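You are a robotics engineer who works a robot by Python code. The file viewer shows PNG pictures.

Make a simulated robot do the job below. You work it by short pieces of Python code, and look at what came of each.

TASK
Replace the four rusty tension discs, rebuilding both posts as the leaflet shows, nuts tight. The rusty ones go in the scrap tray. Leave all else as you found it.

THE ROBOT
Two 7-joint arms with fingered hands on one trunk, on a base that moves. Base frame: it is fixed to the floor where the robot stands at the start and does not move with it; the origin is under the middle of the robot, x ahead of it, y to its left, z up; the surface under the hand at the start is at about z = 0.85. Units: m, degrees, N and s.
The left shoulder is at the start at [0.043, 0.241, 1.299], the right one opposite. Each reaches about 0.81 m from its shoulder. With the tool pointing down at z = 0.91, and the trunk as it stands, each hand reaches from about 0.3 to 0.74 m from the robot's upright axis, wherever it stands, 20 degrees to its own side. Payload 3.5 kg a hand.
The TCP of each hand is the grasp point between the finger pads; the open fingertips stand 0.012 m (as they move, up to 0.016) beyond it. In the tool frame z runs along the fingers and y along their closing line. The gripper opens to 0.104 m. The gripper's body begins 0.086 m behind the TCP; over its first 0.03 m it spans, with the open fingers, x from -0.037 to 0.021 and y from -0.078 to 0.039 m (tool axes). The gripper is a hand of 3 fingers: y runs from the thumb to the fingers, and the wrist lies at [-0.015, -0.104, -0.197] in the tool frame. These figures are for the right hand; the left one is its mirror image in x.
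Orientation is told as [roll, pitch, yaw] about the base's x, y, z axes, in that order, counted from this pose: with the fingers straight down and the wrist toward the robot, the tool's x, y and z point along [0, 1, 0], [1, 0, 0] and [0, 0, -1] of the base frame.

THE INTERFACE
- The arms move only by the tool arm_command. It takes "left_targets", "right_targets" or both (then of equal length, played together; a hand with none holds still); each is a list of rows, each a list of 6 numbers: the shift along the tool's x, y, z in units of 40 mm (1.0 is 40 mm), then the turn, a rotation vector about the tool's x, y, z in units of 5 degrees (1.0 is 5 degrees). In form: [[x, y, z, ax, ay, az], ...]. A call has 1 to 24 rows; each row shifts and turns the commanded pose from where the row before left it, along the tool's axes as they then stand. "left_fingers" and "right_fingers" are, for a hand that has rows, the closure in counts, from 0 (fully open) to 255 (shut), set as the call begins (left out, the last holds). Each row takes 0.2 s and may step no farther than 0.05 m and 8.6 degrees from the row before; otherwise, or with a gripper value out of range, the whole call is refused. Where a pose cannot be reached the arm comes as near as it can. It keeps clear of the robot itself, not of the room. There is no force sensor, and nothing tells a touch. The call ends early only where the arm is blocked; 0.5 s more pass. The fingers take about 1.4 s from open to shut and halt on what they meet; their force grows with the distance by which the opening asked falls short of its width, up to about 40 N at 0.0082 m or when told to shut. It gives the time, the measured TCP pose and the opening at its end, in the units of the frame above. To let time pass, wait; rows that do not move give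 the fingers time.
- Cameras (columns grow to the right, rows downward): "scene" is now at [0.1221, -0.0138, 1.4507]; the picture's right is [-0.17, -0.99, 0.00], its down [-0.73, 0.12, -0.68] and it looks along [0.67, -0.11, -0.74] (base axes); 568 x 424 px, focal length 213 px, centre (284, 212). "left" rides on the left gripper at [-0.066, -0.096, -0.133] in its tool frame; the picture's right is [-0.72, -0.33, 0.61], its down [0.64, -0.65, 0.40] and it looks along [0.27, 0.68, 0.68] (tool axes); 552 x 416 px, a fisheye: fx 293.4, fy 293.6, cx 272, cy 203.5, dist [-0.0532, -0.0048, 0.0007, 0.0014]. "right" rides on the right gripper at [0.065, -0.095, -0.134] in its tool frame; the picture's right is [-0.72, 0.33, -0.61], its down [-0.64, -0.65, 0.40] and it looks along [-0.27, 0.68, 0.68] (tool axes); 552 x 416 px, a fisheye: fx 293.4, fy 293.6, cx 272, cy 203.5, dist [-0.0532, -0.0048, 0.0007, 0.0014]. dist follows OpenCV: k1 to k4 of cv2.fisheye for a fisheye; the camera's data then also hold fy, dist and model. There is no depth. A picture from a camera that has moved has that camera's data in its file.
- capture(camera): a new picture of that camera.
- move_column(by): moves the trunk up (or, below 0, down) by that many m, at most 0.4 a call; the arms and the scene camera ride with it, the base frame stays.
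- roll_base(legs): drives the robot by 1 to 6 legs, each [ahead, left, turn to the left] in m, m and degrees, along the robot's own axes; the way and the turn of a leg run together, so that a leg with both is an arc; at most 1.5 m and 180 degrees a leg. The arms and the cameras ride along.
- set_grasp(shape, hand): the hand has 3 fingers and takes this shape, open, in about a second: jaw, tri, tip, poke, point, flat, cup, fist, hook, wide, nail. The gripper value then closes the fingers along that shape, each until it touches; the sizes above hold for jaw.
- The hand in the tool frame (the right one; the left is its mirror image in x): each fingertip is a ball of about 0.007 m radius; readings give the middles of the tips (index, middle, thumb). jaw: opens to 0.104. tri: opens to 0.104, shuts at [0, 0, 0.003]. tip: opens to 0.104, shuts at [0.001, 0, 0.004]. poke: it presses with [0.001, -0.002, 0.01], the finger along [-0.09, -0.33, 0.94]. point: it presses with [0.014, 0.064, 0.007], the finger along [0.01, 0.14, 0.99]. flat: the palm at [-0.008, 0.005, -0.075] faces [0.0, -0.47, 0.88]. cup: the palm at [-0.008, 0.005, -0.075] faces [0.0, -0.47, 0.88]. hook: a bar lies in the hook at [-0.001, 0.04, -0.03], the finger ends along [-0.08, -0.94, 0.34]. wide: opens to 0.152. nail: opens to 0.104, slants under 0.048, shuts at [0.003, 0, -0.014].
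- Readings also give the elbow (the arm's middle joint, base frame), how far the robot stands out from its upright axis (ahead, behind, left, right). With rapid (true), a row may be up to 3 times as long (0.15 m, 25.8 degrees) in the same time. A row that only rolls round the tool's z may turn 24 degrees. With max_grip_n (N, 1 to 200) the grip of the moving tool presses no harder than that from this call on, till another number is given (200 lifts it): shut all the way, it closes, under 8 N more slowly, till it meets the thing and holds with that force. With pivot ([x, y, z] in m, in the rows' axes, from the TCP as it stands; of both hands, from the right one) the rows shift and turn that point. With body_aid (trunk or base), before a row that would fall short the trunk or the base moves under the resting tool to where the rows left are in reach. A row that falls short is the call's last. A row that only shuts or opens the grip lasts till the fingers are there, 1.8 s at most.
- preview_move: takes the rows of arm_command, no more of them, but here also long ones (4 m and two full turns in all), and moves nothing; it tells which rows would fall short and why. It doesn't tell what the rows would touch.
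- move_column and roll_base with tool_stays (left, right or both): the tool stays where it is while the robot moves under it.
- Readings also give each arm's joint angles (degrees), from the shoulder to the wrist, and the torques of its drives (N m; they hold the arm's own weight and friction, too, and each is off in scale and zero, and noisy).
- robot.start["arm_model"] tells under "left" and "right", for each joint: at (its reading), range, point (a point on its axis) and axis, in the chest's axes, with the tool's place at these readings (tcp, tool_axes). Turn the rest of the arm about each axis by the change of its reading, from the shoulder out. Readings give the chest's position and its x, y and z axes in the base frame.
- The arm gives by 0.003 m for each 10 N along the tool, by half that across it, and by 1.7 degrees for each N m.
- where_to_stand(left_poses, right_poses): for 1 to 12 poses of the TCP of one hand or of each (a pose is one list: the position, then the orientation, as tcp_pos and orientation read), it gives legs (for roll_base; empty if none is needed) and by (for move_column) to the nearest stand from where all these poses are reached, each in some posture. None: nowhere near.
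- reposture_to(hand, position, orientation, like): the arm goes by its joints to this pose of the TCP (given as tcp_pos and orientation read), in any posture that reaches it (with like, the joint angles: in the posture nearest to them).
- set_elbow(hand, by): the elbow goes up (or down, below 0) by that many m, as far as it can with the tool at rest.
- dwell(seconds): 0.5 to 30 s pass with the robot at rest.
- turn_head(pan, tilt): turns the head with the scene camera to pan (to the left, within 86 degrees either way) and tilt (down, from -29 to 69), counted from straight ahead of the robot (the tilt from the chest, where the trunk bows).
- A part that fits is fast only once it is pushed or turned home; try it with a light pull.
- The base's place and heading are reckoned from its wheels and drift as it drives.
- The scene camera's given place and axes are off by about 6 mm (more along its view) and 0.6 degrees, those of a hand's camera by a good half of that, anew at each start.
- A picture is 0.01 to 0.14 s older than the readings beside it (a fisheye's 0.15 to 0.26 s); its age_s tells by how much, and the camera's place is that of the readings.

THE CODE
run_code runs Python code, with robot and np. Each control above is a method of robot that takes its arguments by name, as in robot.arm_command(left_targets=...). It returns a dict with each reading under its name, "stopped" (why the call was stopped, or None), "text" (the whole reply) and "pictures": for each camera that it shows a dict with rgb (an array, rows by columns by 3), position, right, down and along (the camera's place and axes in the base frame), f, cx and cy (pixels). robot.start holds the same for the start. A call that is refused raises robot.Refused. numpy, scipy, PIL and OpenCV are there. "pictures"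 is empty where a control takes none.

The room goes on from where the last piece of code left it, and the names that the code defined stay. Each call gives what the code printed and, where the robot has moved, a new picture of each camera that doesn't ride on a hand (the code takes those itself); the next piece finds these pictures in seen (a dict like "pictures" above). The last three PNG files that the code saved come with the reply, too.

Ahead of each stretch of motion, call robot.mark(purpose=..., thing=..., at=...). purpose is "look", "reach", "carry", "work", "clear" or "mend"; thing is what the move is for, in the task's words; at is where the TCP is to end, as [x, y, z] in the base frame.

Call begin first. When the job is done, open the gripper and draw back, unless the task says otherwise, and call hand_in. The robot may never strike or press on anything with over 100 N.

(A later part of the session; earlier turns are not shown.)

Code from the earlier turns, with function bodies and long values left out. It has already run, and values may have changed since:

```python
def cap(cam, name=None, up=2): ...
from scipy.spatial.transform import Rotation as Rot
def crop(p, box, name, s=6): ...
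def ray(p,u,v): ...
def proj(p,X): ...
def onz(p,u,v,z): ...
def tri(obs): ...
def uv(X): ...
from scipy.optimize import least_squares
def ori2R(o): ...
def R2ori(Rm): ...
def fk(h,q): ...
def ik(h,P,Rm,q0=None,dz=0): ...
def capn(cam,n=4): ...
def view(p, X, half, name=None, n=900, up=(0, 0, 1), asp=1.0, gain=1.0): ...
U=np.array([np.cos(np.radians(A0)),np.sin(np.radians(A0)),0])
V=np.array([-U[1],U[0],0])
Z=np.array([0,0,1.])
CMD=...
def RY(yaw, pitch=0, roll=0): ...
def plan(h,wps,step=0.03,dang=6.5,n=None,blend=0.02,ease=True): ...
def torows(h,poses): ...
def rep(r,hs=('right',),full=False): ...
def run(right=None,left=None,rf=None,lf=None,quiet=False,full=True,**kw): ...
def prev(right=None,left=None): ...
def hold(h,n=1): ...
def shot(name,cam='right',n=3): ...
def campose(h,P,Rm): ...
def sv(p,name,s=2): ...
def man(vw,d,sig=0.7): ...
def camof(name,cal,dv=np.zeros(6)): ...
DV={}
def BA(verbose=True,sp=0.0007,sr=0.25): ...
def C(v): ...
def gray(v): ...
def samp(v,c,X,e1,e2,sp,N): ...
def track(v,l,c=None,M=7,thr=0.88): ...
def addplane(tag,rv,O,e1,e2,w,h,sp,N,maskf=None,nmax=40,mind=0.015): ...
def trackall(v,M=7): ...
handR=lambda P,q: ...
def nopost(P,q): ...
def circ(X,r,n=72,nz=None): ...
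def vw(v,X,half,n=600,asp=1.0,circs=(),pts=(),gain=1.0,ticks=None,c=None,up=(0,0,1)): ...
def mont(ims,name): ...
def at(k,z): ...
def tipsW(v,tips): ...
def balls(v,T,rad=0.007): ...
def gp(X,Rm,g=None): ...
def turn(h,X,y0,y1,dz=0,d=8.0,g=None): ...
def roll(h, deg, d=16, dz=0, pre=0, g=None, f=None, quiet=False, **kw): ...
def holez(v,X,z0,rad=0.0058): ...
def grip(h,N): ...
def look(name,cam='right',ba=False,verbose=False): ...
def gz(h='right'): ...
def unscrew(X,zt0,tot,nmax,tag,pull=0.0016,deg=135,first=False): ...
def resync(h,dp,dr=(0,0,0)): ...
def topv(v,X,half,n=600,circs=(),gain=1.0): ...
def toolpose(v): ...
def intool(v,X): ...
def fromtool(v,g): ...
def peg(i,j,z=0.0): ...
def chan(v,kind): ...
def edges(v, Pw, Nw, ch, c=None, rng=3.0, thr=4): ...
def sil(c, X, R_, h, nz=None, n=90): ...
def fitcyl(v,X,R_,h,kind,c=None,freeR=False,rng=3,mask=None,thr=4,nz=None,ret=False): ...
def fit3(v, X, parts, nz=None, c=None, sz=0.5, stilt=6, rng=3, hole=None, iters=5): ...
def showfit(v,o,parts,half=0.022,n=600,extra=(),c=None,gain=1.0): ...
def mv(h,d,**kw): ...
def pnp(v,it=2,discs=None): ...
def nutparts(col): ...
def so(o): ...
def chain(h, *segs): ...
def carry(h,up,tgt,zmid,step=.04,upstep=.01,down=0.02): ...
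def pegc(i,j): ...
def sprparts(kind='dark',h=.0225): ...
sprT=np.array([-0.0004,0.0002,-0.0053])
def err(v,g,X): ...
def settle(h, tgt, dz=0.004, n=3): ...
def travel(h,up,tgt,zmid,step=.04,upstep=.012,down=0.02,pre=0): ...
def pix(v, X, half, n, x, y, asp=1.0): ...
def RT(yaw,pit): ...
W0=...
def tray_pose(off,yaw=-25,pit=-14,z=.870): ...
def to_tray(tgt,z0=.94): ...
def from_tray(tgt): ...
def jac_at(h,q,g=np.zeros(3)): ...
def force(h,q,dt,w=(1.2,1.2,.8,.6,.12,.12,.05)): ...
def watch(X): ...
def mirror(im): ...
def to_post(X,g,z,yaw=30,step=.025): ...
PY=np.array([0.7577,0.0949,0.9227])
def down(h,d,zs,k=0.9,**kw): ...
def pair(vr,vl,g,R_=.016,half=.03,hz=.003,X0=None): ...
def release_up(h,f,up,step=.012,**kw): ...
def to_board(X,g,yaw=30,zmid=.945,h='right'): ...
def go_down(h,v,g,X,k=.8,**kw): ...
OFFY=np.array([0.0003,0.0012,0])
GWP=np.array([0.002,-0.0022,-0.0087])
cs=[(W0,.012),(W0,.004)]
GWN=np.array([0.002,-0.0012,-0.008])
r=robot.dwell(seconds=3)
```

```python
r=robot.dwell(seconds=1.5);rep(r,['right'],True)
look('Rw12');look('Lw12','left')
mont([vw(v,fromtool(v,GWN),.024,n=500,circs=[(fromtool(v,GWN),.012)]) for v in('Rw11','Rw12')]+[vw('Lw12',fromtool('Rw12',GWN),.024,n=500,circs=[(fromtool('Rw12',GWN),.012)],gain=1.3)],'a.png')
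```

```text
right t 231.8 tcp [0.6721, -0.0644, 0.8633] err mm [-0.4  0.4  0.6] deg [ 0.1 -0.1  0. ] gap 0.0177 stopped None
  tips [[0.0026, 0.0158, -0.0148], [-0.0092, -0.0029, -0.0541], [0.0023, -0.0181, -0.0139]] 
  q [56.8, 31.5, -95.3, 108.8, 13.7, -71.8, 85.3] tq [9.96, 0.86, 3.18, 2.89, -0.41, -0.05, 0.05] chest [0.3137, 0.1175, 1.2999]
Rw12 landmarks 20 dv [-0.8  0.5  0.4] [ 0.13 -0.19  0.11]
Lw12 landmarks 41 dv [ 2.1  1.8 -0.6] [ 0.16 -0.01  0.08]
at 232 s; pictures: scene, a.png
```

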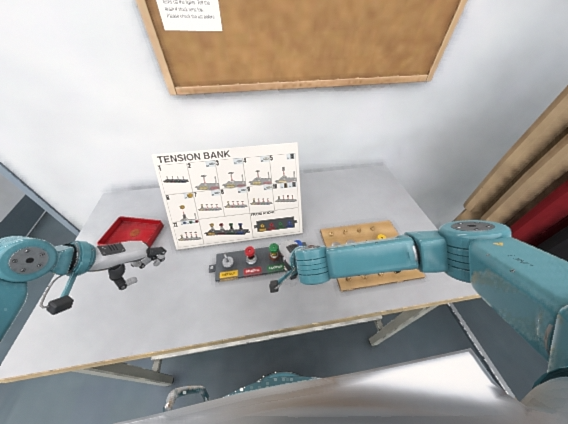

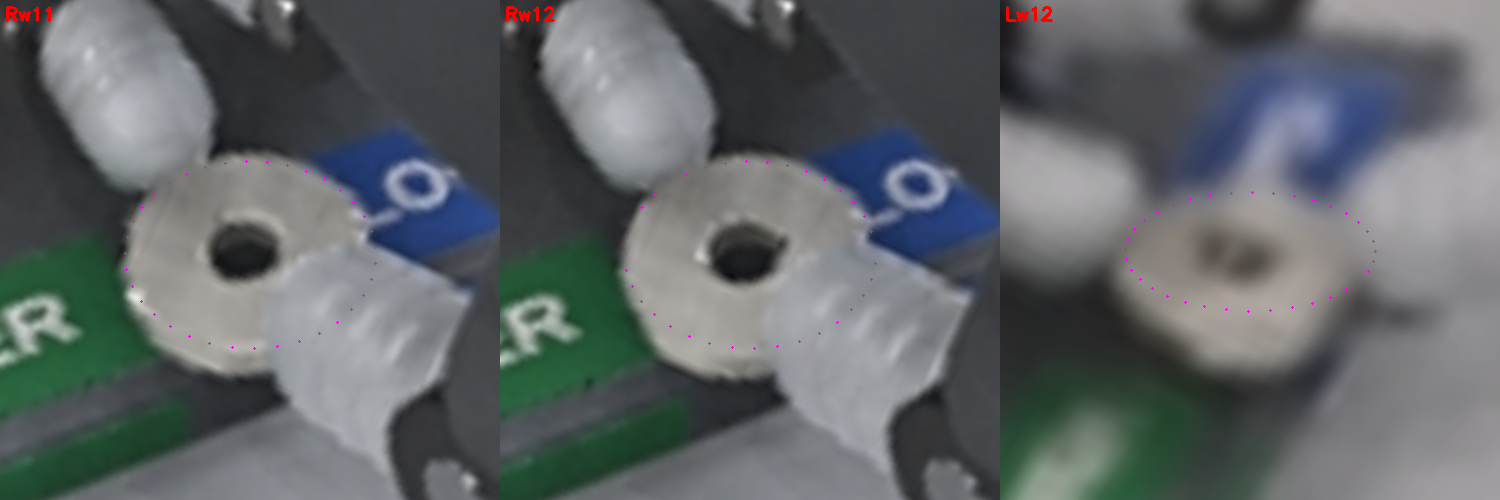

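```python
def fitm(vs,X,parts,nz=None,sx=3,stilt=15,rng=3,iters=6):
    X0=np.array(X,float);n0=Z if nz is None else nz;x=np.zeros(5)
    def pose(x): n=n0+np.array([np.radians(x[3]),np.radians(x[4]),0]);return X0+x[:3]*1e-3,n/np.linalg.norm(n)
    items=[(v,C(v),p,chan(v,p['kind'])*p.get('sign',1)) for v in vs for p in parts if v[0] in p.get('cams','RLS')]
    for it in range(iters):
        Xc,n=pose(x);dat=[]
        for v,c,p,ch in items:
            P,N,near=sil(c,Xc+n*p.get('dz',0),p['R'],p.get('h',0),n);m,nn,ok,gm=edges(v,P,N,ch,c,rng if it<3 else 2,p.get('thr',4))
            if p.get('h',0)>0: ok&=(near==np.roll(near,1))&(near==np.roll(near,-1))
            if p.get('arc')=='near': ok&=near
            if p.get('arc')=='far': ok&=~near
            dat.append((near,m,nn,ok))
        def f(x):
            Xc,n=pose(x);o=[]
            for (v,c,p,ch),(near,m,nn,ok) in zip(items,dat):
                P=circ(Xc+n*p.get('dz',0),p['R'],90,n)-near[:,None]*p.get('h',0)*n
                e=np.sum((proj(c,P)-m)*nn,1)[ok]/0.35*p.get('w',1);q=e**2/2+1e-12;o.append(e*np.sqrt(np.log1p(q)/q)*0.5)
            return np.r_[np.concatenate(o),x[:3]/sx,x[3:]/stilt]
        x=least_squares(f,x).x
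    Xc,n=pose(x);return dict(X=Xc,n=n,cnt=[int(d[3].sum()) for d in dat],res=float(np.median(np.abs(f(x)))*.7))
WP=[dict(R=.012,h=.004,kind='bright',thr=10),dict(R=.0037,dz=-.0003,kind='dark',thr=6,w=.6)]
for vr,vl in(('Rw10','Lw10'),('Rw11','Lw11'),('Rw12','Lw12')):
    Rm=toolpose(vr)[1];n0=Z+(.25 if vr!='Rw10' else .05)*Rm[:,0]+.08*Rm[:,1]
    o=fitm([vr,vl],fromtool(vr,GWN+[.0008,.001,0]),WP,nz=n0/np.linalg.norm(n0));print(o,intool(vr,o['X']),np.degrees(np.arcsin(Rm.T@o['n'])))
mont([showfit(v,o,WP,half=.022,n=700,gain=1.2) for v in(vr,vl)],'a.png')
```

```text
{'X': array([ 0.6726, -0.0627,  0.8693]), 'n': array([0.1009, 0.0583, 0.9932]), 'cnt': [59, 90, 60, 75], 'res': 0.19702403003739208} [ 0.0016  0.0012 -0.0076] [  4.3218   5.414  -83.0644]
{'X': array([ 0.6718, -0.0625,  0.8704]), 'n': array([0.0218, 0.112 , 0.9935]), 'cnt': [60, 90, 66, 90], 'res': 0.17780050832035577} [ 0.0019 -0.0001 -0.0073] [  6.7071   0.5297 -83.2719]
{'X': array([ 0.6716, -0.0622,  0.8704]), 'n': array([0.0066, 0.1377, 0.9904]), 'cnt': [60, 90, 61, 90], 'res': 0.15547145625897743} [ 0.0021 -0.0004 -0.0073] [  8.0447  -0.5402 -81.937 ]
at 232 s; pictures: a.png
```

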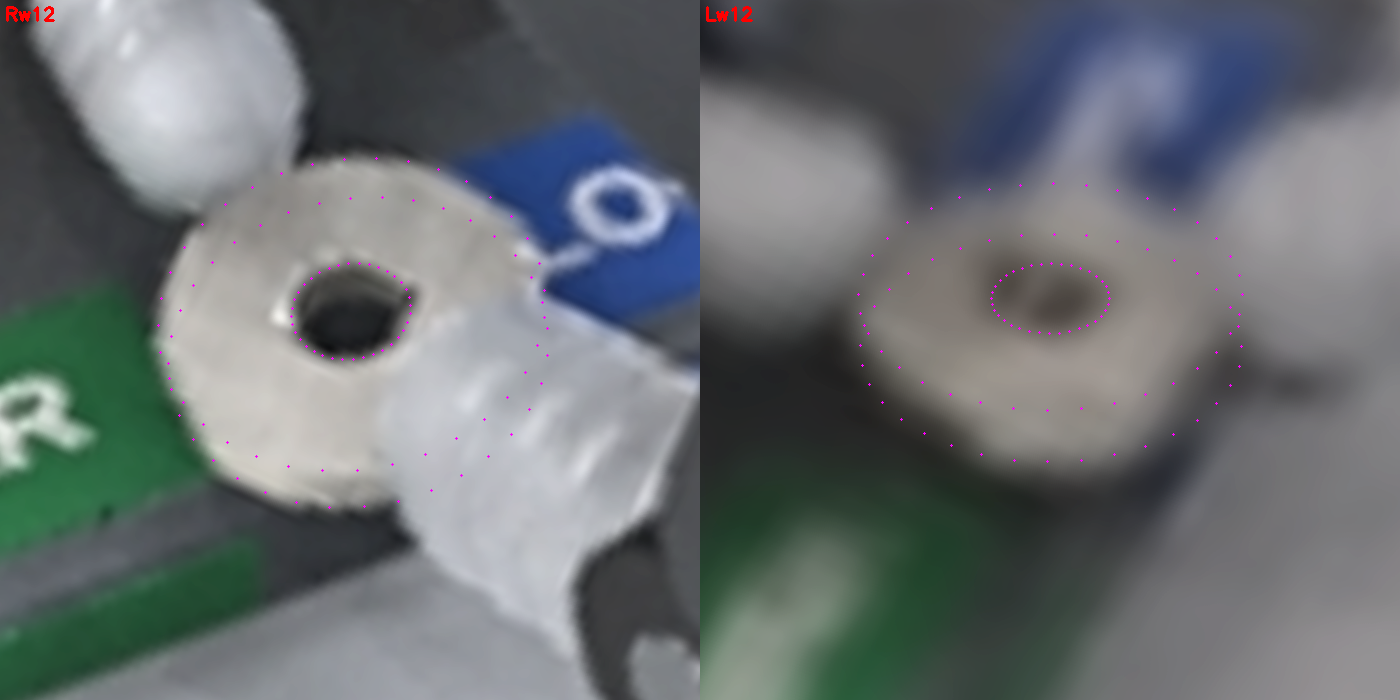

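```python
GWN=np.array([0.0021,-0.0004,-0.0073])
def lean(Rm,deg): return Rm@Rot.from_rotvec([0,np.radians(deg),0]).as_matrix()
tgt=gp(at(PY+OFFY,.9275),lean(RY(30),9),GWN);P=CMD['right'][0].copy()
pr=chain('right',lambda:plan('right',[(at(P-.025*U,.925),None),(at(tgt[0]-.03*U-.04*V,.937),tgt[1]),(at(tgt[0],.935),None),(tgt[0]+.004*Z,None)],step=.035,blend=.03),lambda:settle('right',tgt,.004,2))
robot.mark(purpose="carry",thing="white washer",at=tgt[0].tolist())
print(len(pr));r=run(right=pr,max_grip_n=3)
look('Rw13');look('Lw13','left')
X=fromtool('Rw13',GWN);cs=[(X,.012),(X,.004)]
mont([vw('Rw13',X-.005*Z,.025,n=750,circs=cs,pts=[at(PY,.917)]),vw('Lw13',X-.005*Z,.025,n=750,circs=cs,pts=[at(PY,.917)],gain=1.2)],'a.png');d=err('Rw13',GWN,at(PY,.9275))
```

```text
12
right t 234.6 tcp [0.7573, 0.0949, 0.9184] err mm [-1.3 -0.4 -1.6] deg [ 0.  -0.2 -0.1] gap 0.0175 stopped None
  tips [[0.0026, 0.0158, -0.0148], [-0.0092, -0.0029, -0.0541], [0.0022, -0.0182, -0.0147]] 
  q [65.7, 8.8, -90.8, 86.2, 35.0, -54.9, 62.9] tq [12.15, -0.97, 3.96, 2.53, -0.23, 0.19, 0.08] chest [0.3137, 0.1175, 1.2996]
Rw13 landmarks 27 dv [-1.4  0.2 -0.9] [ 0.12 -0.1  -0.16]
Lw13 landmarks 35 dv [ 2.1  1.8 -0.6] [ 0.17 -0.04  0.09]
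Rw13 part at [0.7566 0.0962 0.9266] to target mm [ 1.1 -1.3  0.9]
at 235 s; pictures: scene, a.png
```

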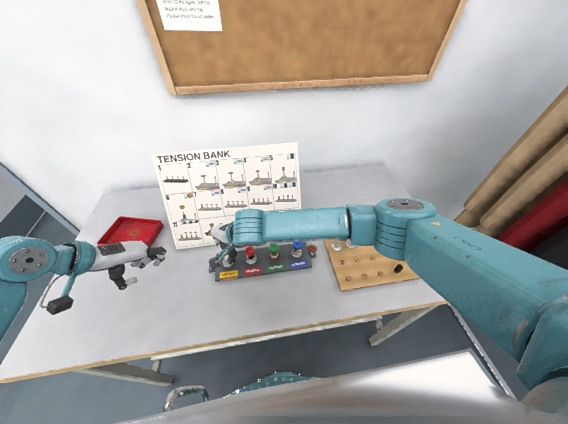

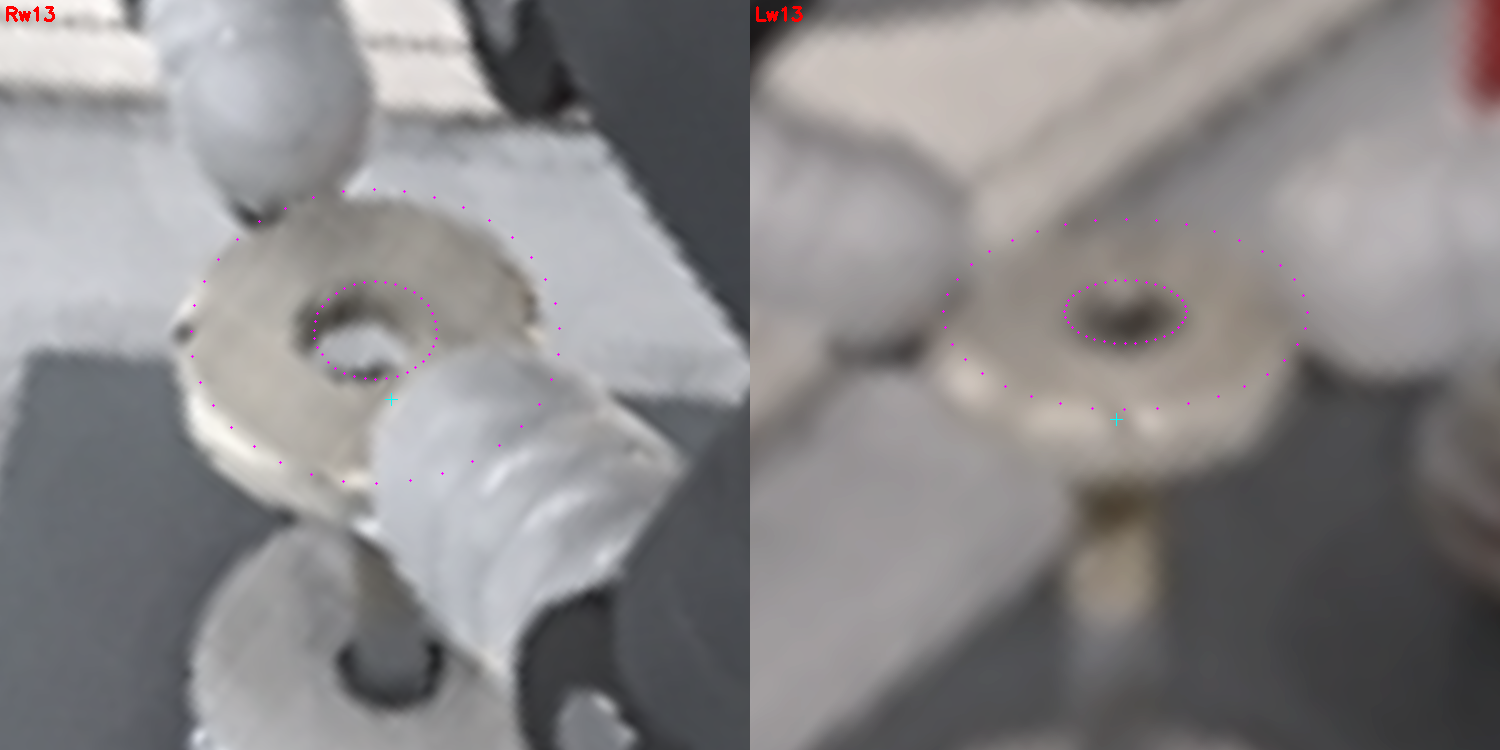

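```python
Q,e=tri([(C('Rw13'),*pix('Rw13',X-.005*Z,.025,750,358,333)),(C('Lw13'),*pix('Lw13',X-.005*Z,.025,750,372,316))]);print(Q,e)
GWN=intool('Rw13',Q);d=err('Rw13',GWN,at(PY,.9275))
r=down('right',d-[.0005,0,0],[.0005,.003,.006,.010,.014],k=1,max_grip_n=3)
look('Rw14');look('Lw14','left');d=err('Rw14',GWN,at(PY,.8845))
mont(pair('Rw14','Lw14',GWN,R_=.012,half=.025,hz=0),'a.png')
```

```text
[0.7563 0.0974 0.9269] [array([ 0.1, -0.1]), array([0., 0.])]
Rw13 part at [0.7563 0.0974 0.9269] to target mm [ 1.4 -2.5  0.6]
right t 236.0 tcp [0.7584, 0.0933, 0.907] err mm [-1.1  0.5  1. ] deg [-0.  -0.2 -0.1] gap 0.0175 stopped None
  tips [[0.0026, 0.0158, -0.0148], [-0.0092, -0.0029, -0.0541], [0.0035, -0.018, -0.0146]] 
  q [65.2, 8.7, -92.2, 84.1, 34.5, -52.5, 63.1] tq [11.82, -1.83, 3.82, 2.31, -0.25, 0.29, 0.06] chest [0.3137, 0.1175, 1.2997]
Rw14 landmarks 26 dv [-0.1 -0.2 -0.2] [ 0.07 -0.17 -0.17]
Lw14 landmarks 38 dv [ 2.   1.7 -0.5] [ 0.18 -0.04  0.1 ]
Rw14 part at [0.7585 0.0946 0.9136] to target mm [ -0.8   0.3 -29.1]
at 236 s; pictures: scene, a.png
```

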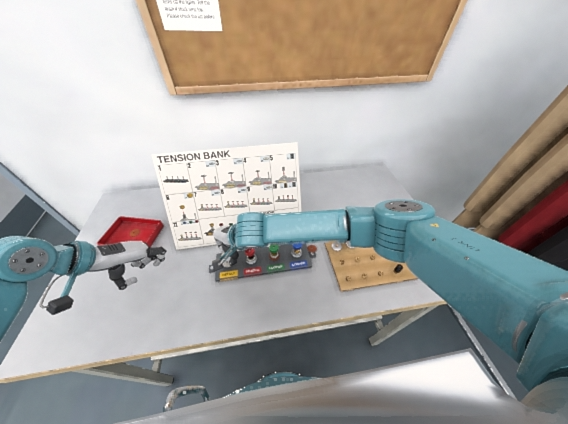

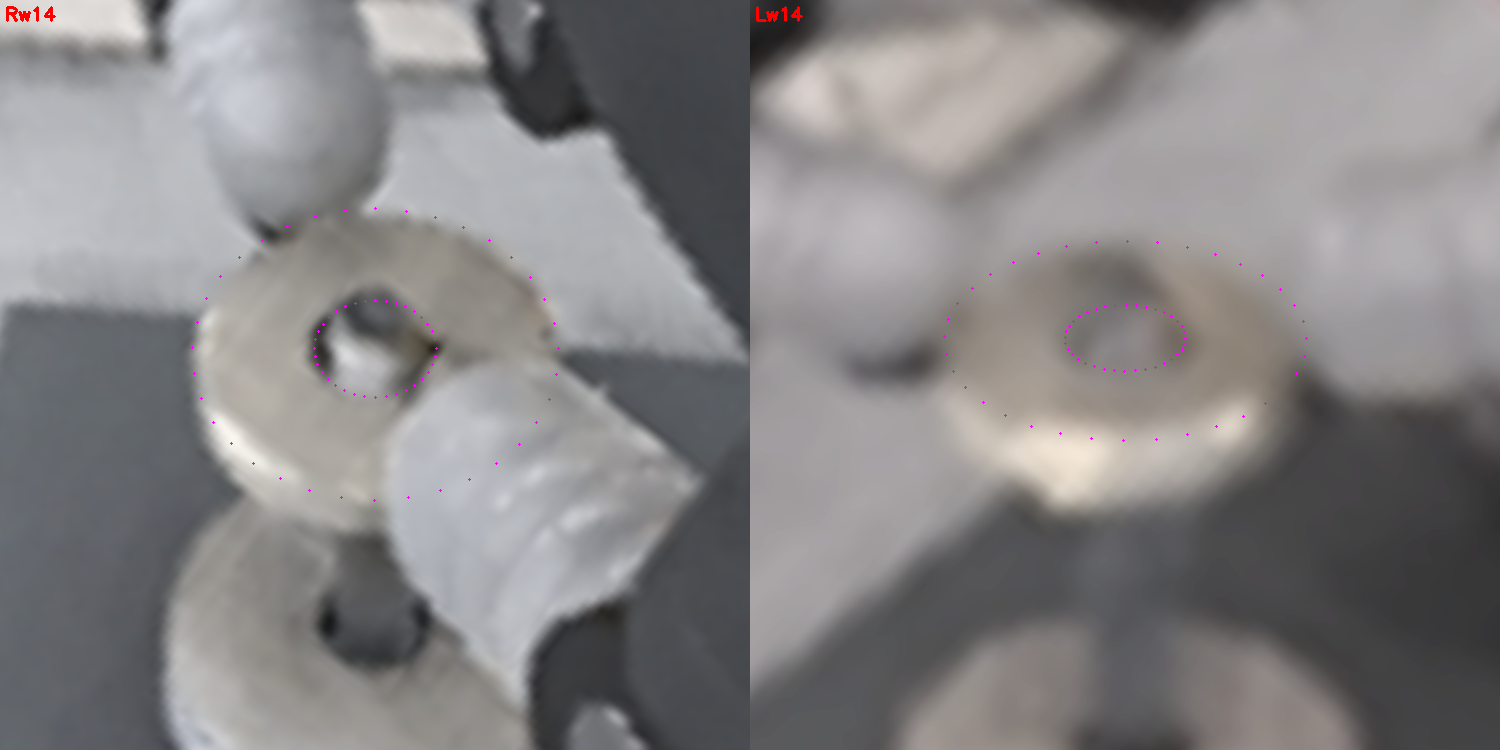

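```python
r=down('right',d,list(.028*np.array([.1,.3,.55,.8,.94,1])),k=.7,max_grip_n=3)
look('Rw15');d=err('Rw15',GWN,at(PY,.8845))
robot.mark(purpose="clear",thing="white washer",at=(CMD['right'][0]+.05*Z).tolist())
r=release_up('right',160,.048)
look('Rw16');look('Lw16','left')
cs=[(at(PY,.8795),.016),(at(PY,.8838),.012)]
mont([vw(v,at(PY,.885),.028,n=600,circs=cs,gain=1.2) for v in('Rw16','Lw16')],'a.png')
hov=(at(peg(0,3)+.01*V,.935),RY(30));P=CMD['right'][0].copy()
robot.mark(purpose="reach",thing="black spring",at=hov[0].tolist())
r=run(right=plan('right',[(at(P,.95),None),(at(P-.04*U-.1*V,.955),RY(30)),hov],step=.04,blend=.035),quiet=True)
r=robot.set_grasp(shape='jaw',hand='right')
look('Rs7')
SP=sprparts(h=.0215);o=fit3('Rs7',peg(0,3,.888),SP,sz=.2,stilt=2);print(so(o),peg(0,3))
mont([showfit('Rs7',o,SP,extra=pegc(0,3),half=.025,n=500,gain=1.3)],'b.png')
```

```text
right t 237.7 tcp [0.7591, 0.0913, 0.878] err mm [ 0.2 -1.7  0. ] deg [-0.  -0.2 -0.2] gap 0.018 stopped None
  tips [[0.0036, 0.0152, -0.0147], [-0.0092, -0.0029, -0.0541], [0.0035, -0.018, -0.0146]] 
  q [62.2, 7.7, -92.9, 80.0, 32.1, -49.1, 62.6] tq [11.09, -1.82, 3.16, 2.1, -0.16, 0.12, 0.12] chest [0.3136, 0.1176, 1.2998]
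Rw15 landmarks 26 dv [-0. -1. -1.] [ 0.1  -0.16 -0.15]
Rw15 part at [0.758  0.094  0.8848] to target mm [-0.3  0.9 -0.3]
Rw16 landmarks 26 dv [-0.  -0.5 -1.8] [ 0.1  -0.21 -0.18]
Lw16 landmarks 37 dv [ 2.1  1.7 -0.6] [ 0.15 -0.03  0.08]
Rs7 landmarks 7 dv [ 0.   0.7 -0.5] [-0.15  0.05 -0.2 ]
{'X': array([ 0.5263, -0.3528,  0.888 ]), 'n': array([ 0.0044, -0.0019,  1.    ]), 'tilt': array([ 0.3, -0.1]), 'cnt': [86], 'res': 0.1156933946476451} [ 0.5268 -0.3514  0.    ]
at 245 s; pictures: scene, a.png, b.png
```

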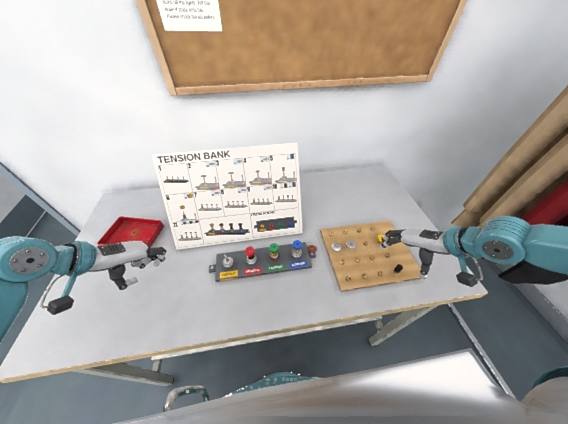

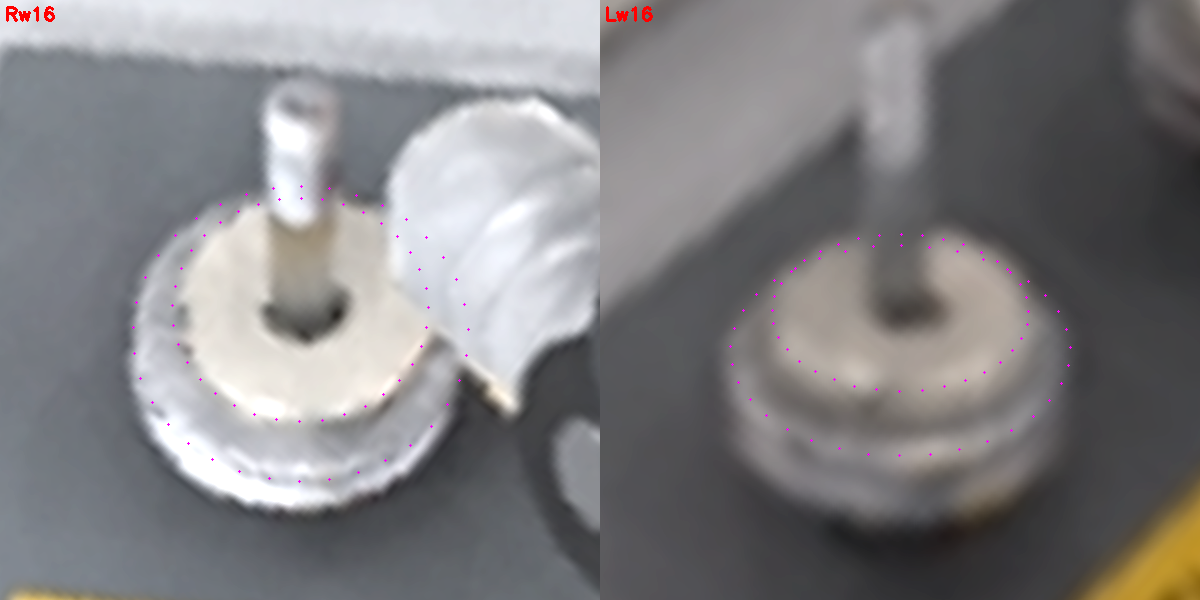

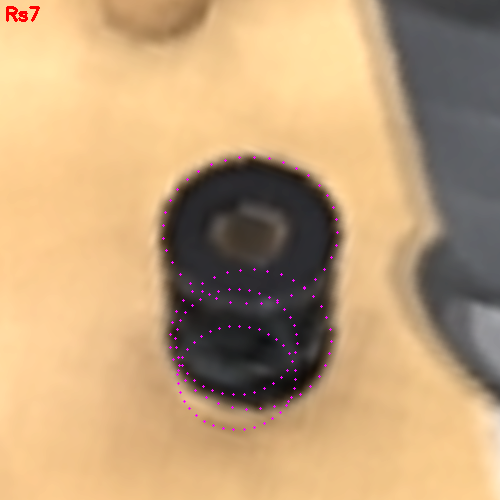

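```python
XS=o['X'].copy()
tgt=gp(XS,RY(30),sprT)
r=run(right=chain('right',lambda:plan('right',[(tgt[0]+.025*Z,None),(tgt[0]+.005*Z,None)],step=.012),lambda:settle('right',tgt,.005)),rf=170,quiet=True)
look('Rs8');d=err('Rs8',sprT,XS)
if np.abs(d[:2]).max()>.0015: r=run(right=mv('right',d*.9,n=1),quiet=True);look('Rs8');d=err('Rs8',sprT,XS)
r=run(right=hold('right'),rf=255,max_grip_n=6)
look('Rs9');g=intool('Rs9',XS);print(g)
sprT2=np.array([-0.0004,0.0002,g[2]])
pr=to_post(PY+OFFY,sprT2,.945,step=.035)
robot.mark(purpose="carry",thing="black spring",at=pr[-1][0].tolist())
r=run(right=pr,max_grip_n=6)
look('Rs10');look('Ls10','left')
o=fitm(['Rs10','Ls10'],fromtool('Rs10',sprT2),[dict(R=.0086,h=.0215,kind='dark',thr=10)],stilt=5);print(o,o['X']-.0215*o['n'],PY)
mont([showfit(v,o,SP,half=.03,n=700,gain=1.3,extra=[(at(PY,.915),.003)]) for v in('Rs10','Ls10')],'a.png')
```

```text
Rs8 landmarks 5 dv [-0.1  2.1 -0.9] [ 0.12  0.05 -0.32]
Rs8 part at [ 0.5263 -0.3507  0.8871] to target mm [ 0.1 -2.1  0.9]
Rs8 landmarks 5 dv [-0.5  3.  -1.6] [ 0.08  0.12 -0.25]
Rs8 part at [ 0.5259 -0.3516  0.8872] to target mm [ 0.4 -1.1  0.8]
right t 251.7 tcp [0.525, -0.3538, 0.8835] err mm [-1.1  0.5 -0. ] deg [-0.   0.1 -0.3] gap 0.0119 stopped None
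  tips [[0.0064, 0.0133, 0.0037], [-0.0111, 0.0087, 0.0045], [0.0006, -0.0153, 0.0036]] 
  q [62.0, 86.4, -102.7, 108.7, 69.3, -12.5, 1.4] tq [4.41, 5.61, 2.74, 0.67, 0.13, 0.4, 0.07] chest [0.3139, 0.1173, 1.3015]
Rs9 landmarks 5 dv [-0.2  2.1 -0.7] [ 0.07  0.02 -0.35]
[-0.0006  0.0003 -0.0052]
right t 256.8 tcp [0.7564, 0.0945, 0.9399] err mm [-1.3 -1.9  0.1] deg [-0.   0.2 -0.3] gap 0.0093 stopped None
  tips [[0.0064, 0.0133, 0.0037], [-0.0111, 0.0087, 0.0045], [-0.0003, -0.0151, 0.0032]] 
  q [66.5, 5.1, -88.9, 87.7, 31.5, -67.0, 60.6] tq [11.93, -2.32, 4.01, 2.5, -0.38, 0.09, 0.13] chest [0.3139, 0.1172, 1.3012]
Rs10 landmarks 20 dv [ 0.  -1.8 -1.3] [-0.01  0.15 -0.28]
Ls10 landmarks 38 dv [ 2.1  1.8 -0.5] [ 0.18 -0.04  0.1 ]
{'X': array([0.7586, 0.0956, 0.942 ]), 'n': array([0.0428, 0.0039, 0.9991]), 'cnt': [71, 86], 'res': 0.19926346829711722} [0.7576 0.0955 0.9205] [0.7577 0.0949 0.9227]
at 257 s; pictures: scene, a.png
```

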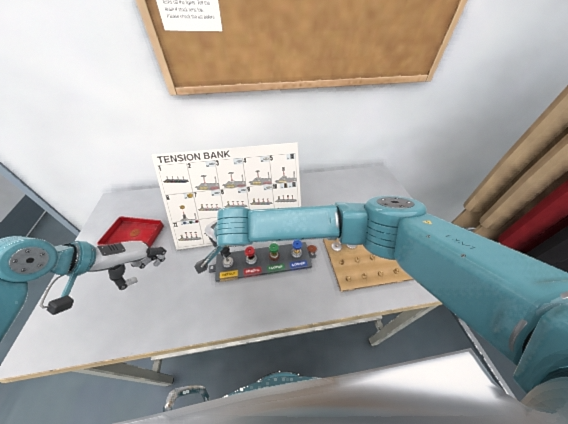

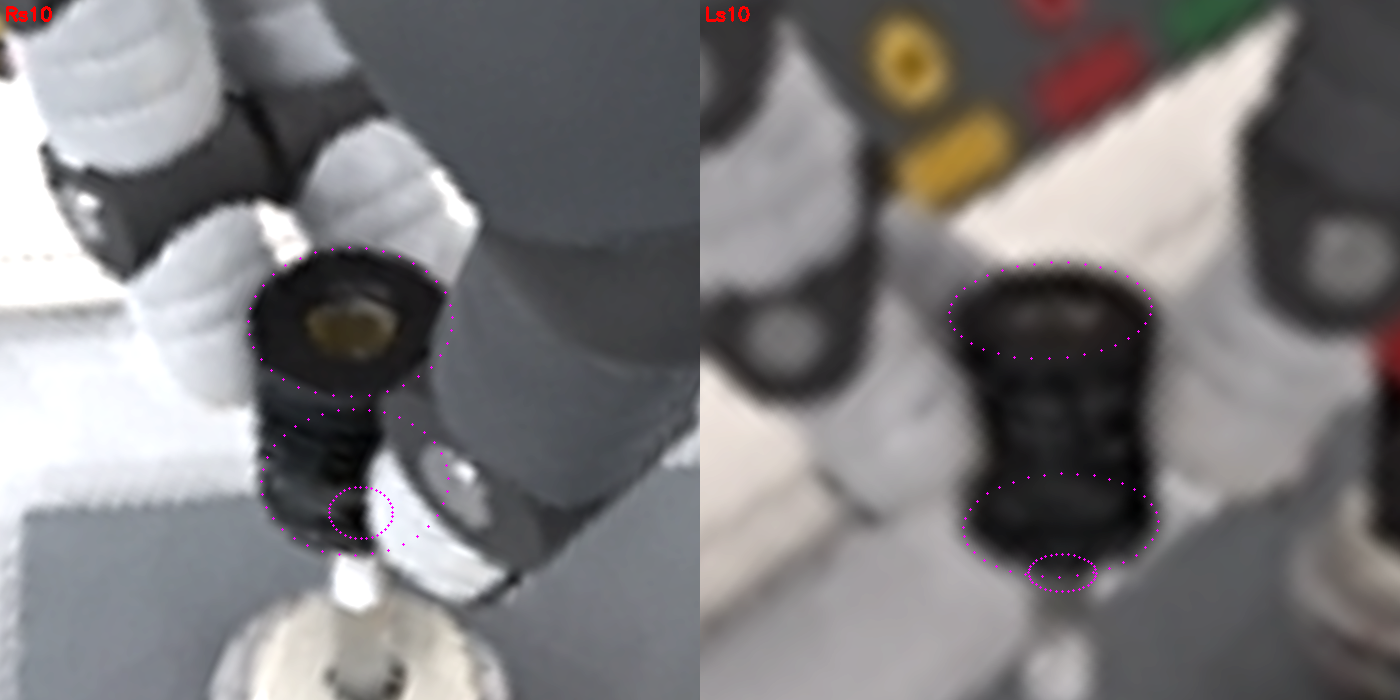

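```python
gS=intool('Rs10',o['X'])
r=down('right',[-.0007,-.0003],[.001,.004,.008,.012,.015],k=1,max_grip_n=6)
look('Rs11');d=err('Rs11',gS,at(PY,.9068))
if DV['Rs11'][2]<.002:
    r=down('right',d,list(-d[2]*np.array([.1,.35,.65,.9,1])),k=.6,max_grip_n=6)
look('Rs12');look('Ls12','left');d=err('Rs12',gS,at(PY,.9068))
cs=[(at(PY,.907),.0086),(at(PY,.8845),.0086)]
mont([vw(v,at(PY,.9),.028,n=600,circs=cs,gain=1.3) for v in('Rs12','Ls12')],'a.png')
```

```text
right t 258.1 tcp [0.7566, 0.0935, 0.9227] err mm [-0.4 -2.6 -2.1] deg [-0.   0.2 -0.3] gap 0.0093 stopped None
  tips [[0.0064, 0.0133, 0.0037], [-0.0111, 0.0087, 0.0045], [-0.0003, -0.0151, 0.0032]] 
  q [64.9, 4.8, -89.6, 85.8, 29.9, -65.2, 60.7] tq [11.43, -2.89, 3.55, 2.93, -0.2, 0.39, 0.12] chest [0.3139, 0.1172, 1.3012]
Rs11 landmarks 24 dv [ 0.1 -1.1 -0.7] [-0.04  0.12 -0.31]
Rs11 part at [0.7579 0.096  0.9276] to target mm [ -0.2  -1.1 -20.8]
right t 259.5 tcp [0.7561, 0.0935, 0.9041] err mm [-0.8 -2.   0.1] deg [-0.1  0.2 -0.2] gap 0.0096 stopped None
  tips [[0.006, 0.0117, 0.0038], [-0.0111, 0.0087, 0.0045], [0.0013, -0.0147, 0.0025]] 
  q [63.0, 4.5, -90.4, 83.4, 28.1, -62.8, 60.6] tq [11.46, -2.4, 3.48, 2.97, -0.27, 0.09, 0.13] chest [0.3139, 0.1173, 1.3012]
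Rs12 landmarks 27 dv [ 0.4 -1.6 -1.3] [ 0.01  0.13 -0.24]
Ls12 landmarks 38 dv [ 2.1  1.7 -0.6] [ 0.18 -0.03  0.1 ]
Rs12 part at [0.7581 0.0948 0.9062] to target mm [-0.4  0.1  0.6]
at 260 s; pictures: scene, a.png
```

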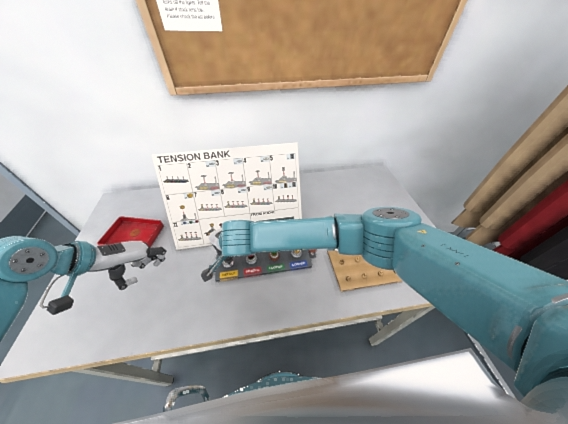

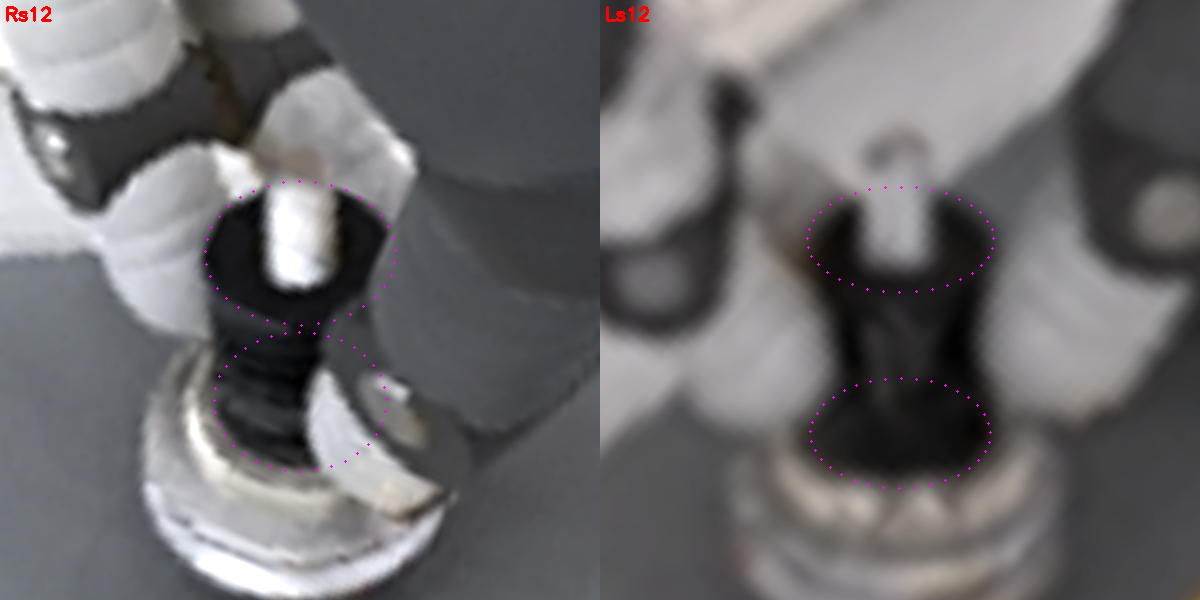

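```python
robot.mark(purpose="clear",thing="black spring",at=(CMD['right'][0]+.03*Z).tolist())
r=release_up('right',165,.032)
XN=np.array([0.6306,-0.3809,0.8802]);GN=np.array([-0.002,0.0,-0.001])
pr=to_board(XN+.014*Z,GN,zmid=.95)
robot.mark(purpose="reach",thing="yellow nut",at=pr[-1][0].tolist())
r=run(right=pr,rf=155)
look('Rn4');look('Ln4','left')
o=fit3('Rn4',XN,nutparts('yellow'),sz=.2,stilt=2);print(so(o));print(holez('Rn4',XN,.8802))
d=err('Rn4',GN,XN)
mont([showfit('Rn4',o,nutparts('yellow'),half=.035,n=600),vw('Ln4',at(PY,.895),.03,n=600,circs=cs,gain=1.2)],'a.png')
```

```text
right t 265.9 tcp [0.6283, -0.3796, 0.892] err mm [-1.8 -0.6 -1.2] deg [-0.1  0.2 -0.2] gap 0.0395 stopped None
  tips [[0.0061, 0.027, 0.0046], [-0.0112, 0.0268, 0.0036], [0.0006, -0.0287, 0.0033]] 
  q [65.0, 71.6, -94.7, 89.7, 92.9, -22.3, -18.5] tq [8.12, 4.76, 3.63, 0.37, 0.22, 0.48, 0.08] chest [0.3133, 0.1166, 1.3016]
Rn4 landmarks 5 dv [-0.9  0.2 -0.5] [ 0.1   0.08 -0.22]
Ln4 landmarks 42 dv [ 2.2  1.8 -0.6] [ 0.16 -0.04  0.08]
{'X': array([ 0.6308, -0.3809,  0.8801]), 'n': array([0.0438, 0.0009, 0.999 ]), 'tilt': array([2.5, 0.1]), 'cnt': [74, 90], 'res': 0.3888443350829121}
(array([ 0.6307, -0.3807,  0.8801]), array([255.8303, 268.9013]))
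Rn4 part at [ 0.6297 -0.3807  0.8937] to target mm [  0.9  -0.2 -13.5]
at 266 s; pictures: scene, a.png
```

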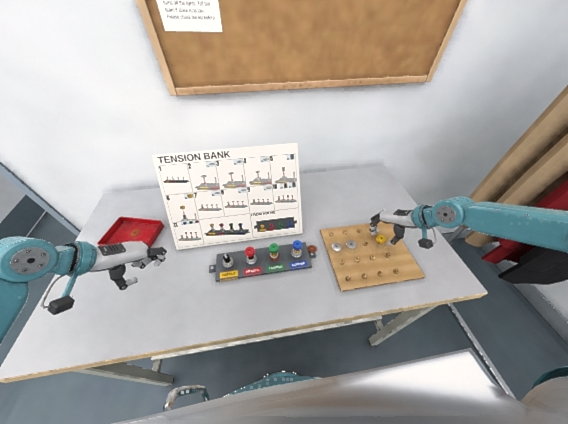

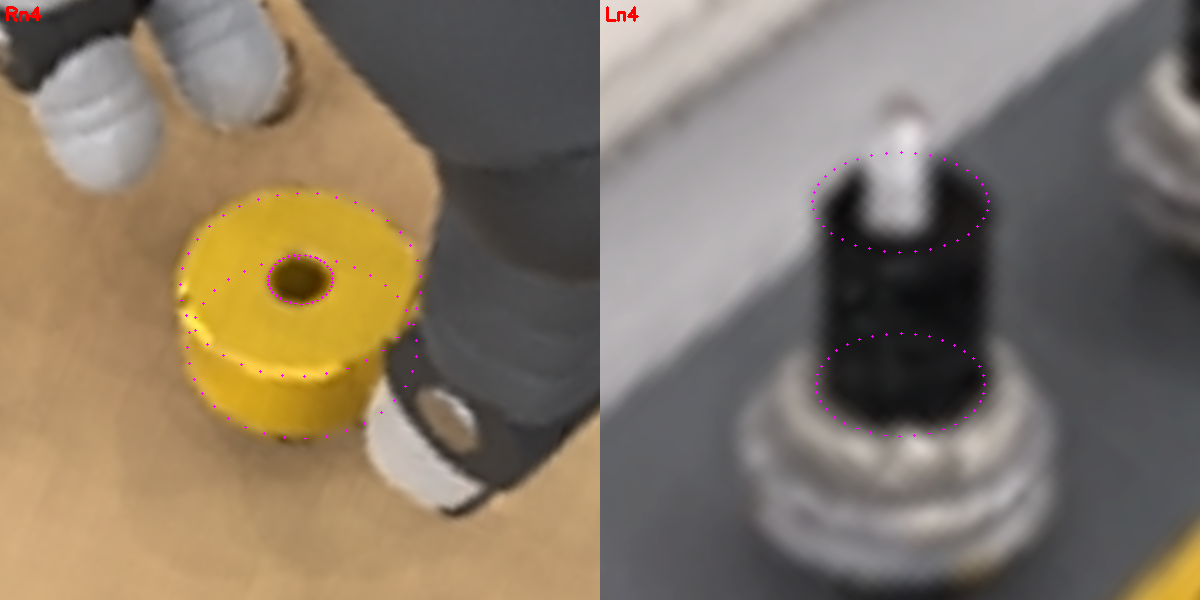

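```python
r=go_down('right','Rn4',GN,XN,k=.5,quiet=True)
r=run(right=hold('right'),rf=255,max_grip_n=12)
look('Rn5');Q,w=holez('Rn5',XN,.8802);print(Q,intool('Rn5',Q))
gN=intool('Rn5',at(Q,.8802))
pr=to_post(PY,gN+[0,-.0008,0],.9385,yaw=115,step=.035)
print(len(pr));
robot.mark(purpose="carry",thing="yellow nut",at=pr[-1][0].tolist())
r=run(right=pr,max_grip_n=12)
look('Rn6');look('Ln6','left')
X=fromtool('Rn6',gN);Q,w=holez('Rn6',X,X[2]);Q=onz(C('Rn6'),*w,X[2]);print(X,Q,intool('Rn6',Q),PY)
o=fit3('Rn6',Q,nutparts('yellow'),sz=.3,stilt=4);print(so(o))
mont([showfit(v,o,nutparts('yellow'),half=.032,n=700,gain=1.2,extra=[(at(PY,.915),.003),(at(PY,.907),.0086)]) for v in('Rn6','Ln6')],'a.png')
```

```text
Rn4 part at [ 0.6297 -0.3807  0.8937] to target mm [  0.9  -0.2 -13.5]
right t 268.8 tcp [0.6284, -0.3803, 0.8777] err mm [-2.2 -1.2 -2. ] deg [-0.1  0.2 -0.2] gap 0.0191 stopped None
  tips [[0.0054, 0.0161, 0.0048], [-0.0114, 0.0165, 0.0039], [-0.0008, -0.0202, 0.0027]] 
  q [66.6, 70.4, -98.7, 88.2, 95.0, -19.7, -20.1] tq [7.9, 5.21, 3.32, 0.05, 0.23, 0.33, 0.01] chest [0.3145, 0.1177, 1.2996]
Rn5 landmarks 4 dv [-1.8  0.8 -1.6] [ 0.06  0.06 -0.28]
[ 0.6306 -0.381   0.8803] [-0.0031  0.0011 -0.0021]
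25
right t 274.6 tcp [0.7534, 0.093, 0.9362] err mm [-1.3 -1.1 -0.3] deg [-0.1 -0.2 -0.1] gap 0.018 stopped None
  tips [[0.0068, 0.0153, 0.0045], [-0.0112, 0.0161, 0.0034], [0.0017, -0.0183, 0.0037]] 
  q [73.9, -3.4, -89.8, 48.1, 110.2, -63.3, -73.8] tq [13.78, -2.14, 2.78, 1.33, 0.62, -0.02, 0.07] chest [0.3134, 0.1183, 1.3007]
Rn6 landmarks 20 dv [-0.1 -1.2  0.1] [-0.14 -0.16 -0.17]
Ln6 landmarks 37 dv [ 2.1  1.8 -0.7] [ 0.16 -0.03  0.08]
[0.7575 0.0945 0.9386] [0.7588 0.0955 0.9386] [-0.0046  0.0019 -0.002 ] [0.7577 0.0949 0.9227]
{'X': array([0.7589, 0.0952, 0.9387]), 'n': array([0.0254, 0.0109, 0.9996]), 'tilt': array([1.5, 0.6]), 'cnt': [51, 90], 'res': 0.30494151184117674}
at 275 s; pictures: scene, a.png
```

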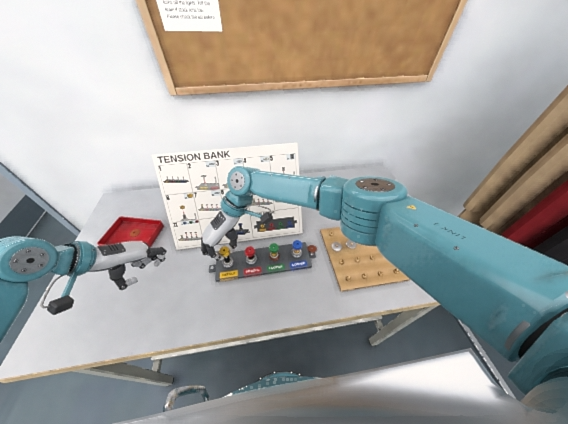

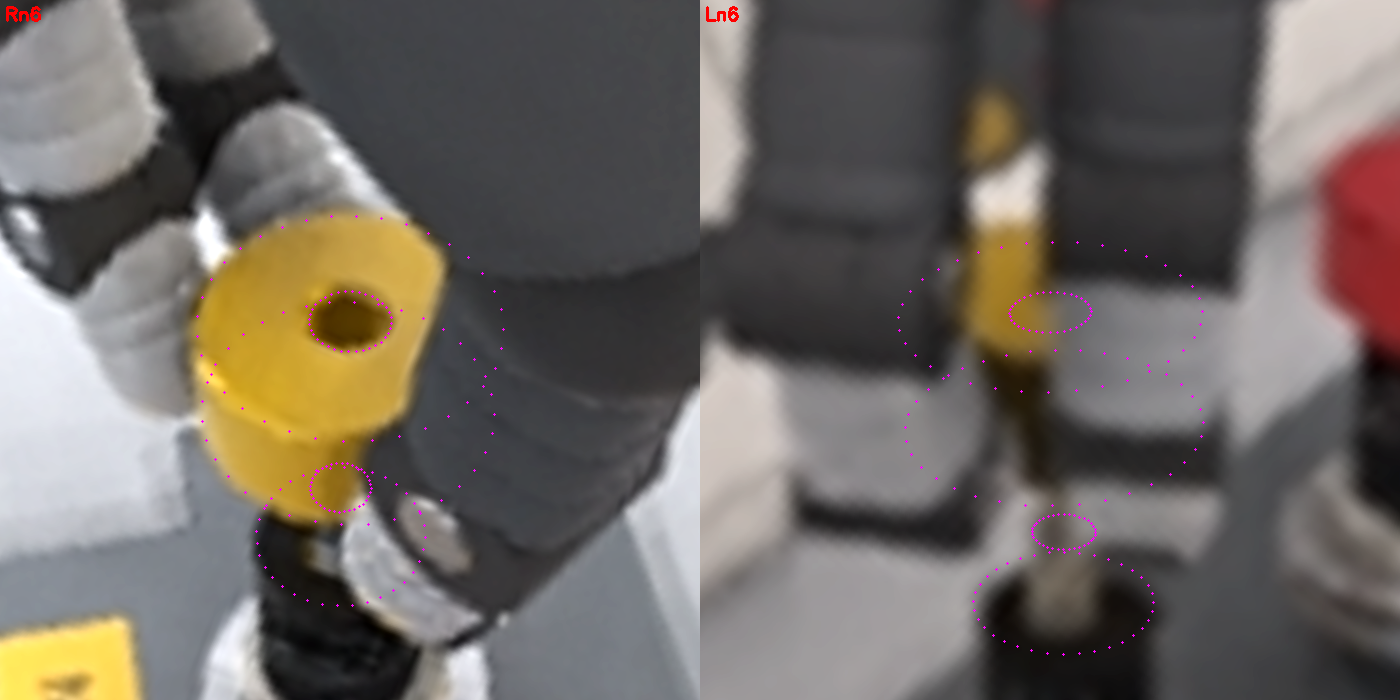

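```python
gN=intool('Rn6',o['X'])
r=down('right',[-.0009,-.0002],[.001,.004,.007,.0095,.011,.012],k=1,max_grip_n=12)
look('Rn7');d=err('Rn7',gN,at(PY,.9278));print(holez('Rn7',PY,.928))
o=fit3('Rn7',fromtool('Rn7',gN),nutparts('yellow'),sz=.3,stilt=4);print(so(o))
mont([showfit('Rn7',o,nutparts('yellow'),half=.028,n=600,gain=1.2,extra=[(at(PY,.907),.0086)])],'a.png')
```

```text
right t 276.2 tcp [0.7532, 0.0924, 0.9241] err mm [-0.6 -1.5 -0.4] deg [ 0.  -0.2 -0.1] gap 0.0185 stopped None
  tips [[0.0068, 0.0153, 0.0045], [-0.0109, 0.0171, 0.0044], [-0.0003, -0.0197, 0.0028]] 
  q [72.6, -4.2, -89.5, 45.9, 109.9, -63.1, -75.6] tq [13.57, -0.5, 2.27, -0.03, 0.0, -0.19, -0.03] chest [0.3132, 0.1186, 1.3008]
Rn7 landmarks 21 dv [ 0.5 -1.   0.2] [-0.04 -0.17 -0.11]
Rn7 part at [0.7586 0.0952 0.9268] to target mm [-0.9 -0.3  1. ]
(array([0.7581, 0.0947, 0.9288]), array([274.5028, 263.2779]))
{'X': array([0.7587, 0.0965, 0.9267]), 'n': array([-0.0151,  0.0282,  0.9995]), 'tilt': array([-0.9,  1.6]), 'cnt': [52, 90], 'res': 0.46694992267614926}
at 276 s; pictures: scene, a.png
```

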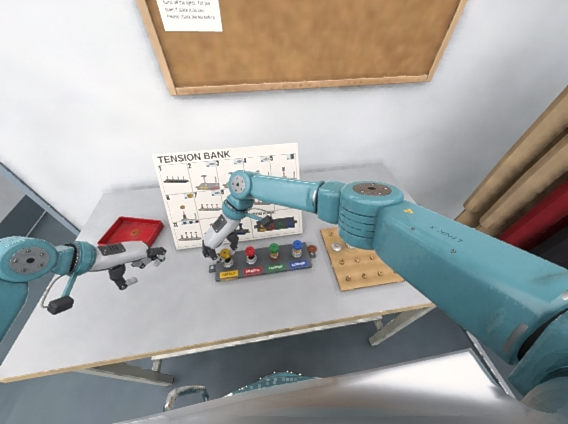

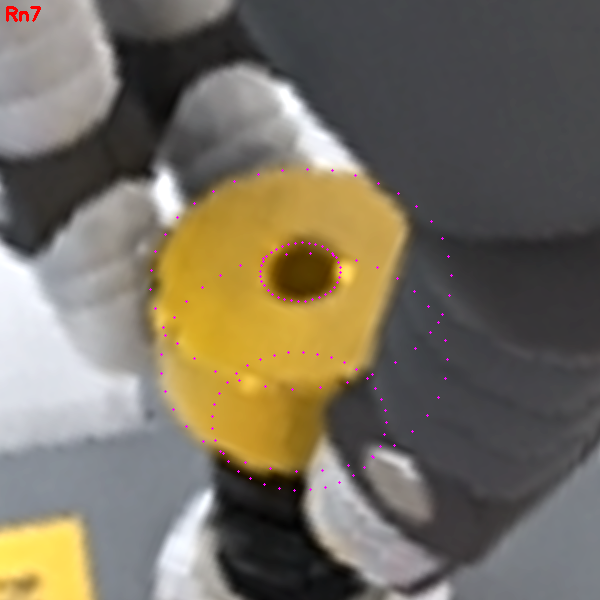

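```python
gp7=intool('Rn7',at(PY,.922));print(gp7)
robot.mark(purpose="work",thing="yellow nut",at=CMD['right'][0].tolist())
r=roll('right',-135,d=9,dz=-.0006,g=gp7,max_grip_n=12)
look('Rn8');look('Ln8','left');print(holez('Rn8',PY,.928),holez('Ln8',PY,.928))
Q,e=tri([(C('Rn8'),*holez('Rn8',PY,.928)[1]),(C('Ln8'),*holez('Ln8',PY,.928)[1])]);print(Q,e,intool('Rn8',Q))
cs=[(at(PY,.9275),.014),(at(PY,.9155),.014),(at(PY,.907),.0086)]
mont([vw(v,at(PY,.918),.028,n=650,circs=cs,gain=1.2) for v in('Rn8','Ln8')],'a.png')
```

```text
[-0.0037  0.0014  0.0027]
right t 279.7 tcp [0.7595, 0.0987, 0.9243] err mm [ 1.3 -1.1  0.4] deg [ 0.2 -0.  -0.3] gap 0.0189 stopped None
  tips [[0.0068, 0.0153, 0.0045], [-0.0117, 0.0186, 0.004], [0.0004, -0.0184, 0.0027]] 
  q [62.7, -12.4, -88.8, 69.2, 22.8, -94.9, 102.4] tq [10.13, -4.96, 2.83, 3.2, 0.2, -0.88, -0.03] chest [0.3157, 0.1176, 1.3012]
Rn8 landmarks 47 dv [ 1.3 -0.6 -1.1] [0.13 0.03 1.08]
Ln8 landmarks 38 dv [ 2.6  2.  -1. ] [0.16 0.   0.08]
(array([0.7579, 0.095 , 0.9268]), array([274.7445, 263.869 ])) (array([0.7539, 0.0936, 0.9235]), array([301.1082,  86.5124]))
[0.7582 0.0876 0.9191] [array([1.4, 3. ]), array([-1.4,  1.2])] [-0.0102  0.0055  0.0037]
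at 280 s; pictures: scene, a.png
```

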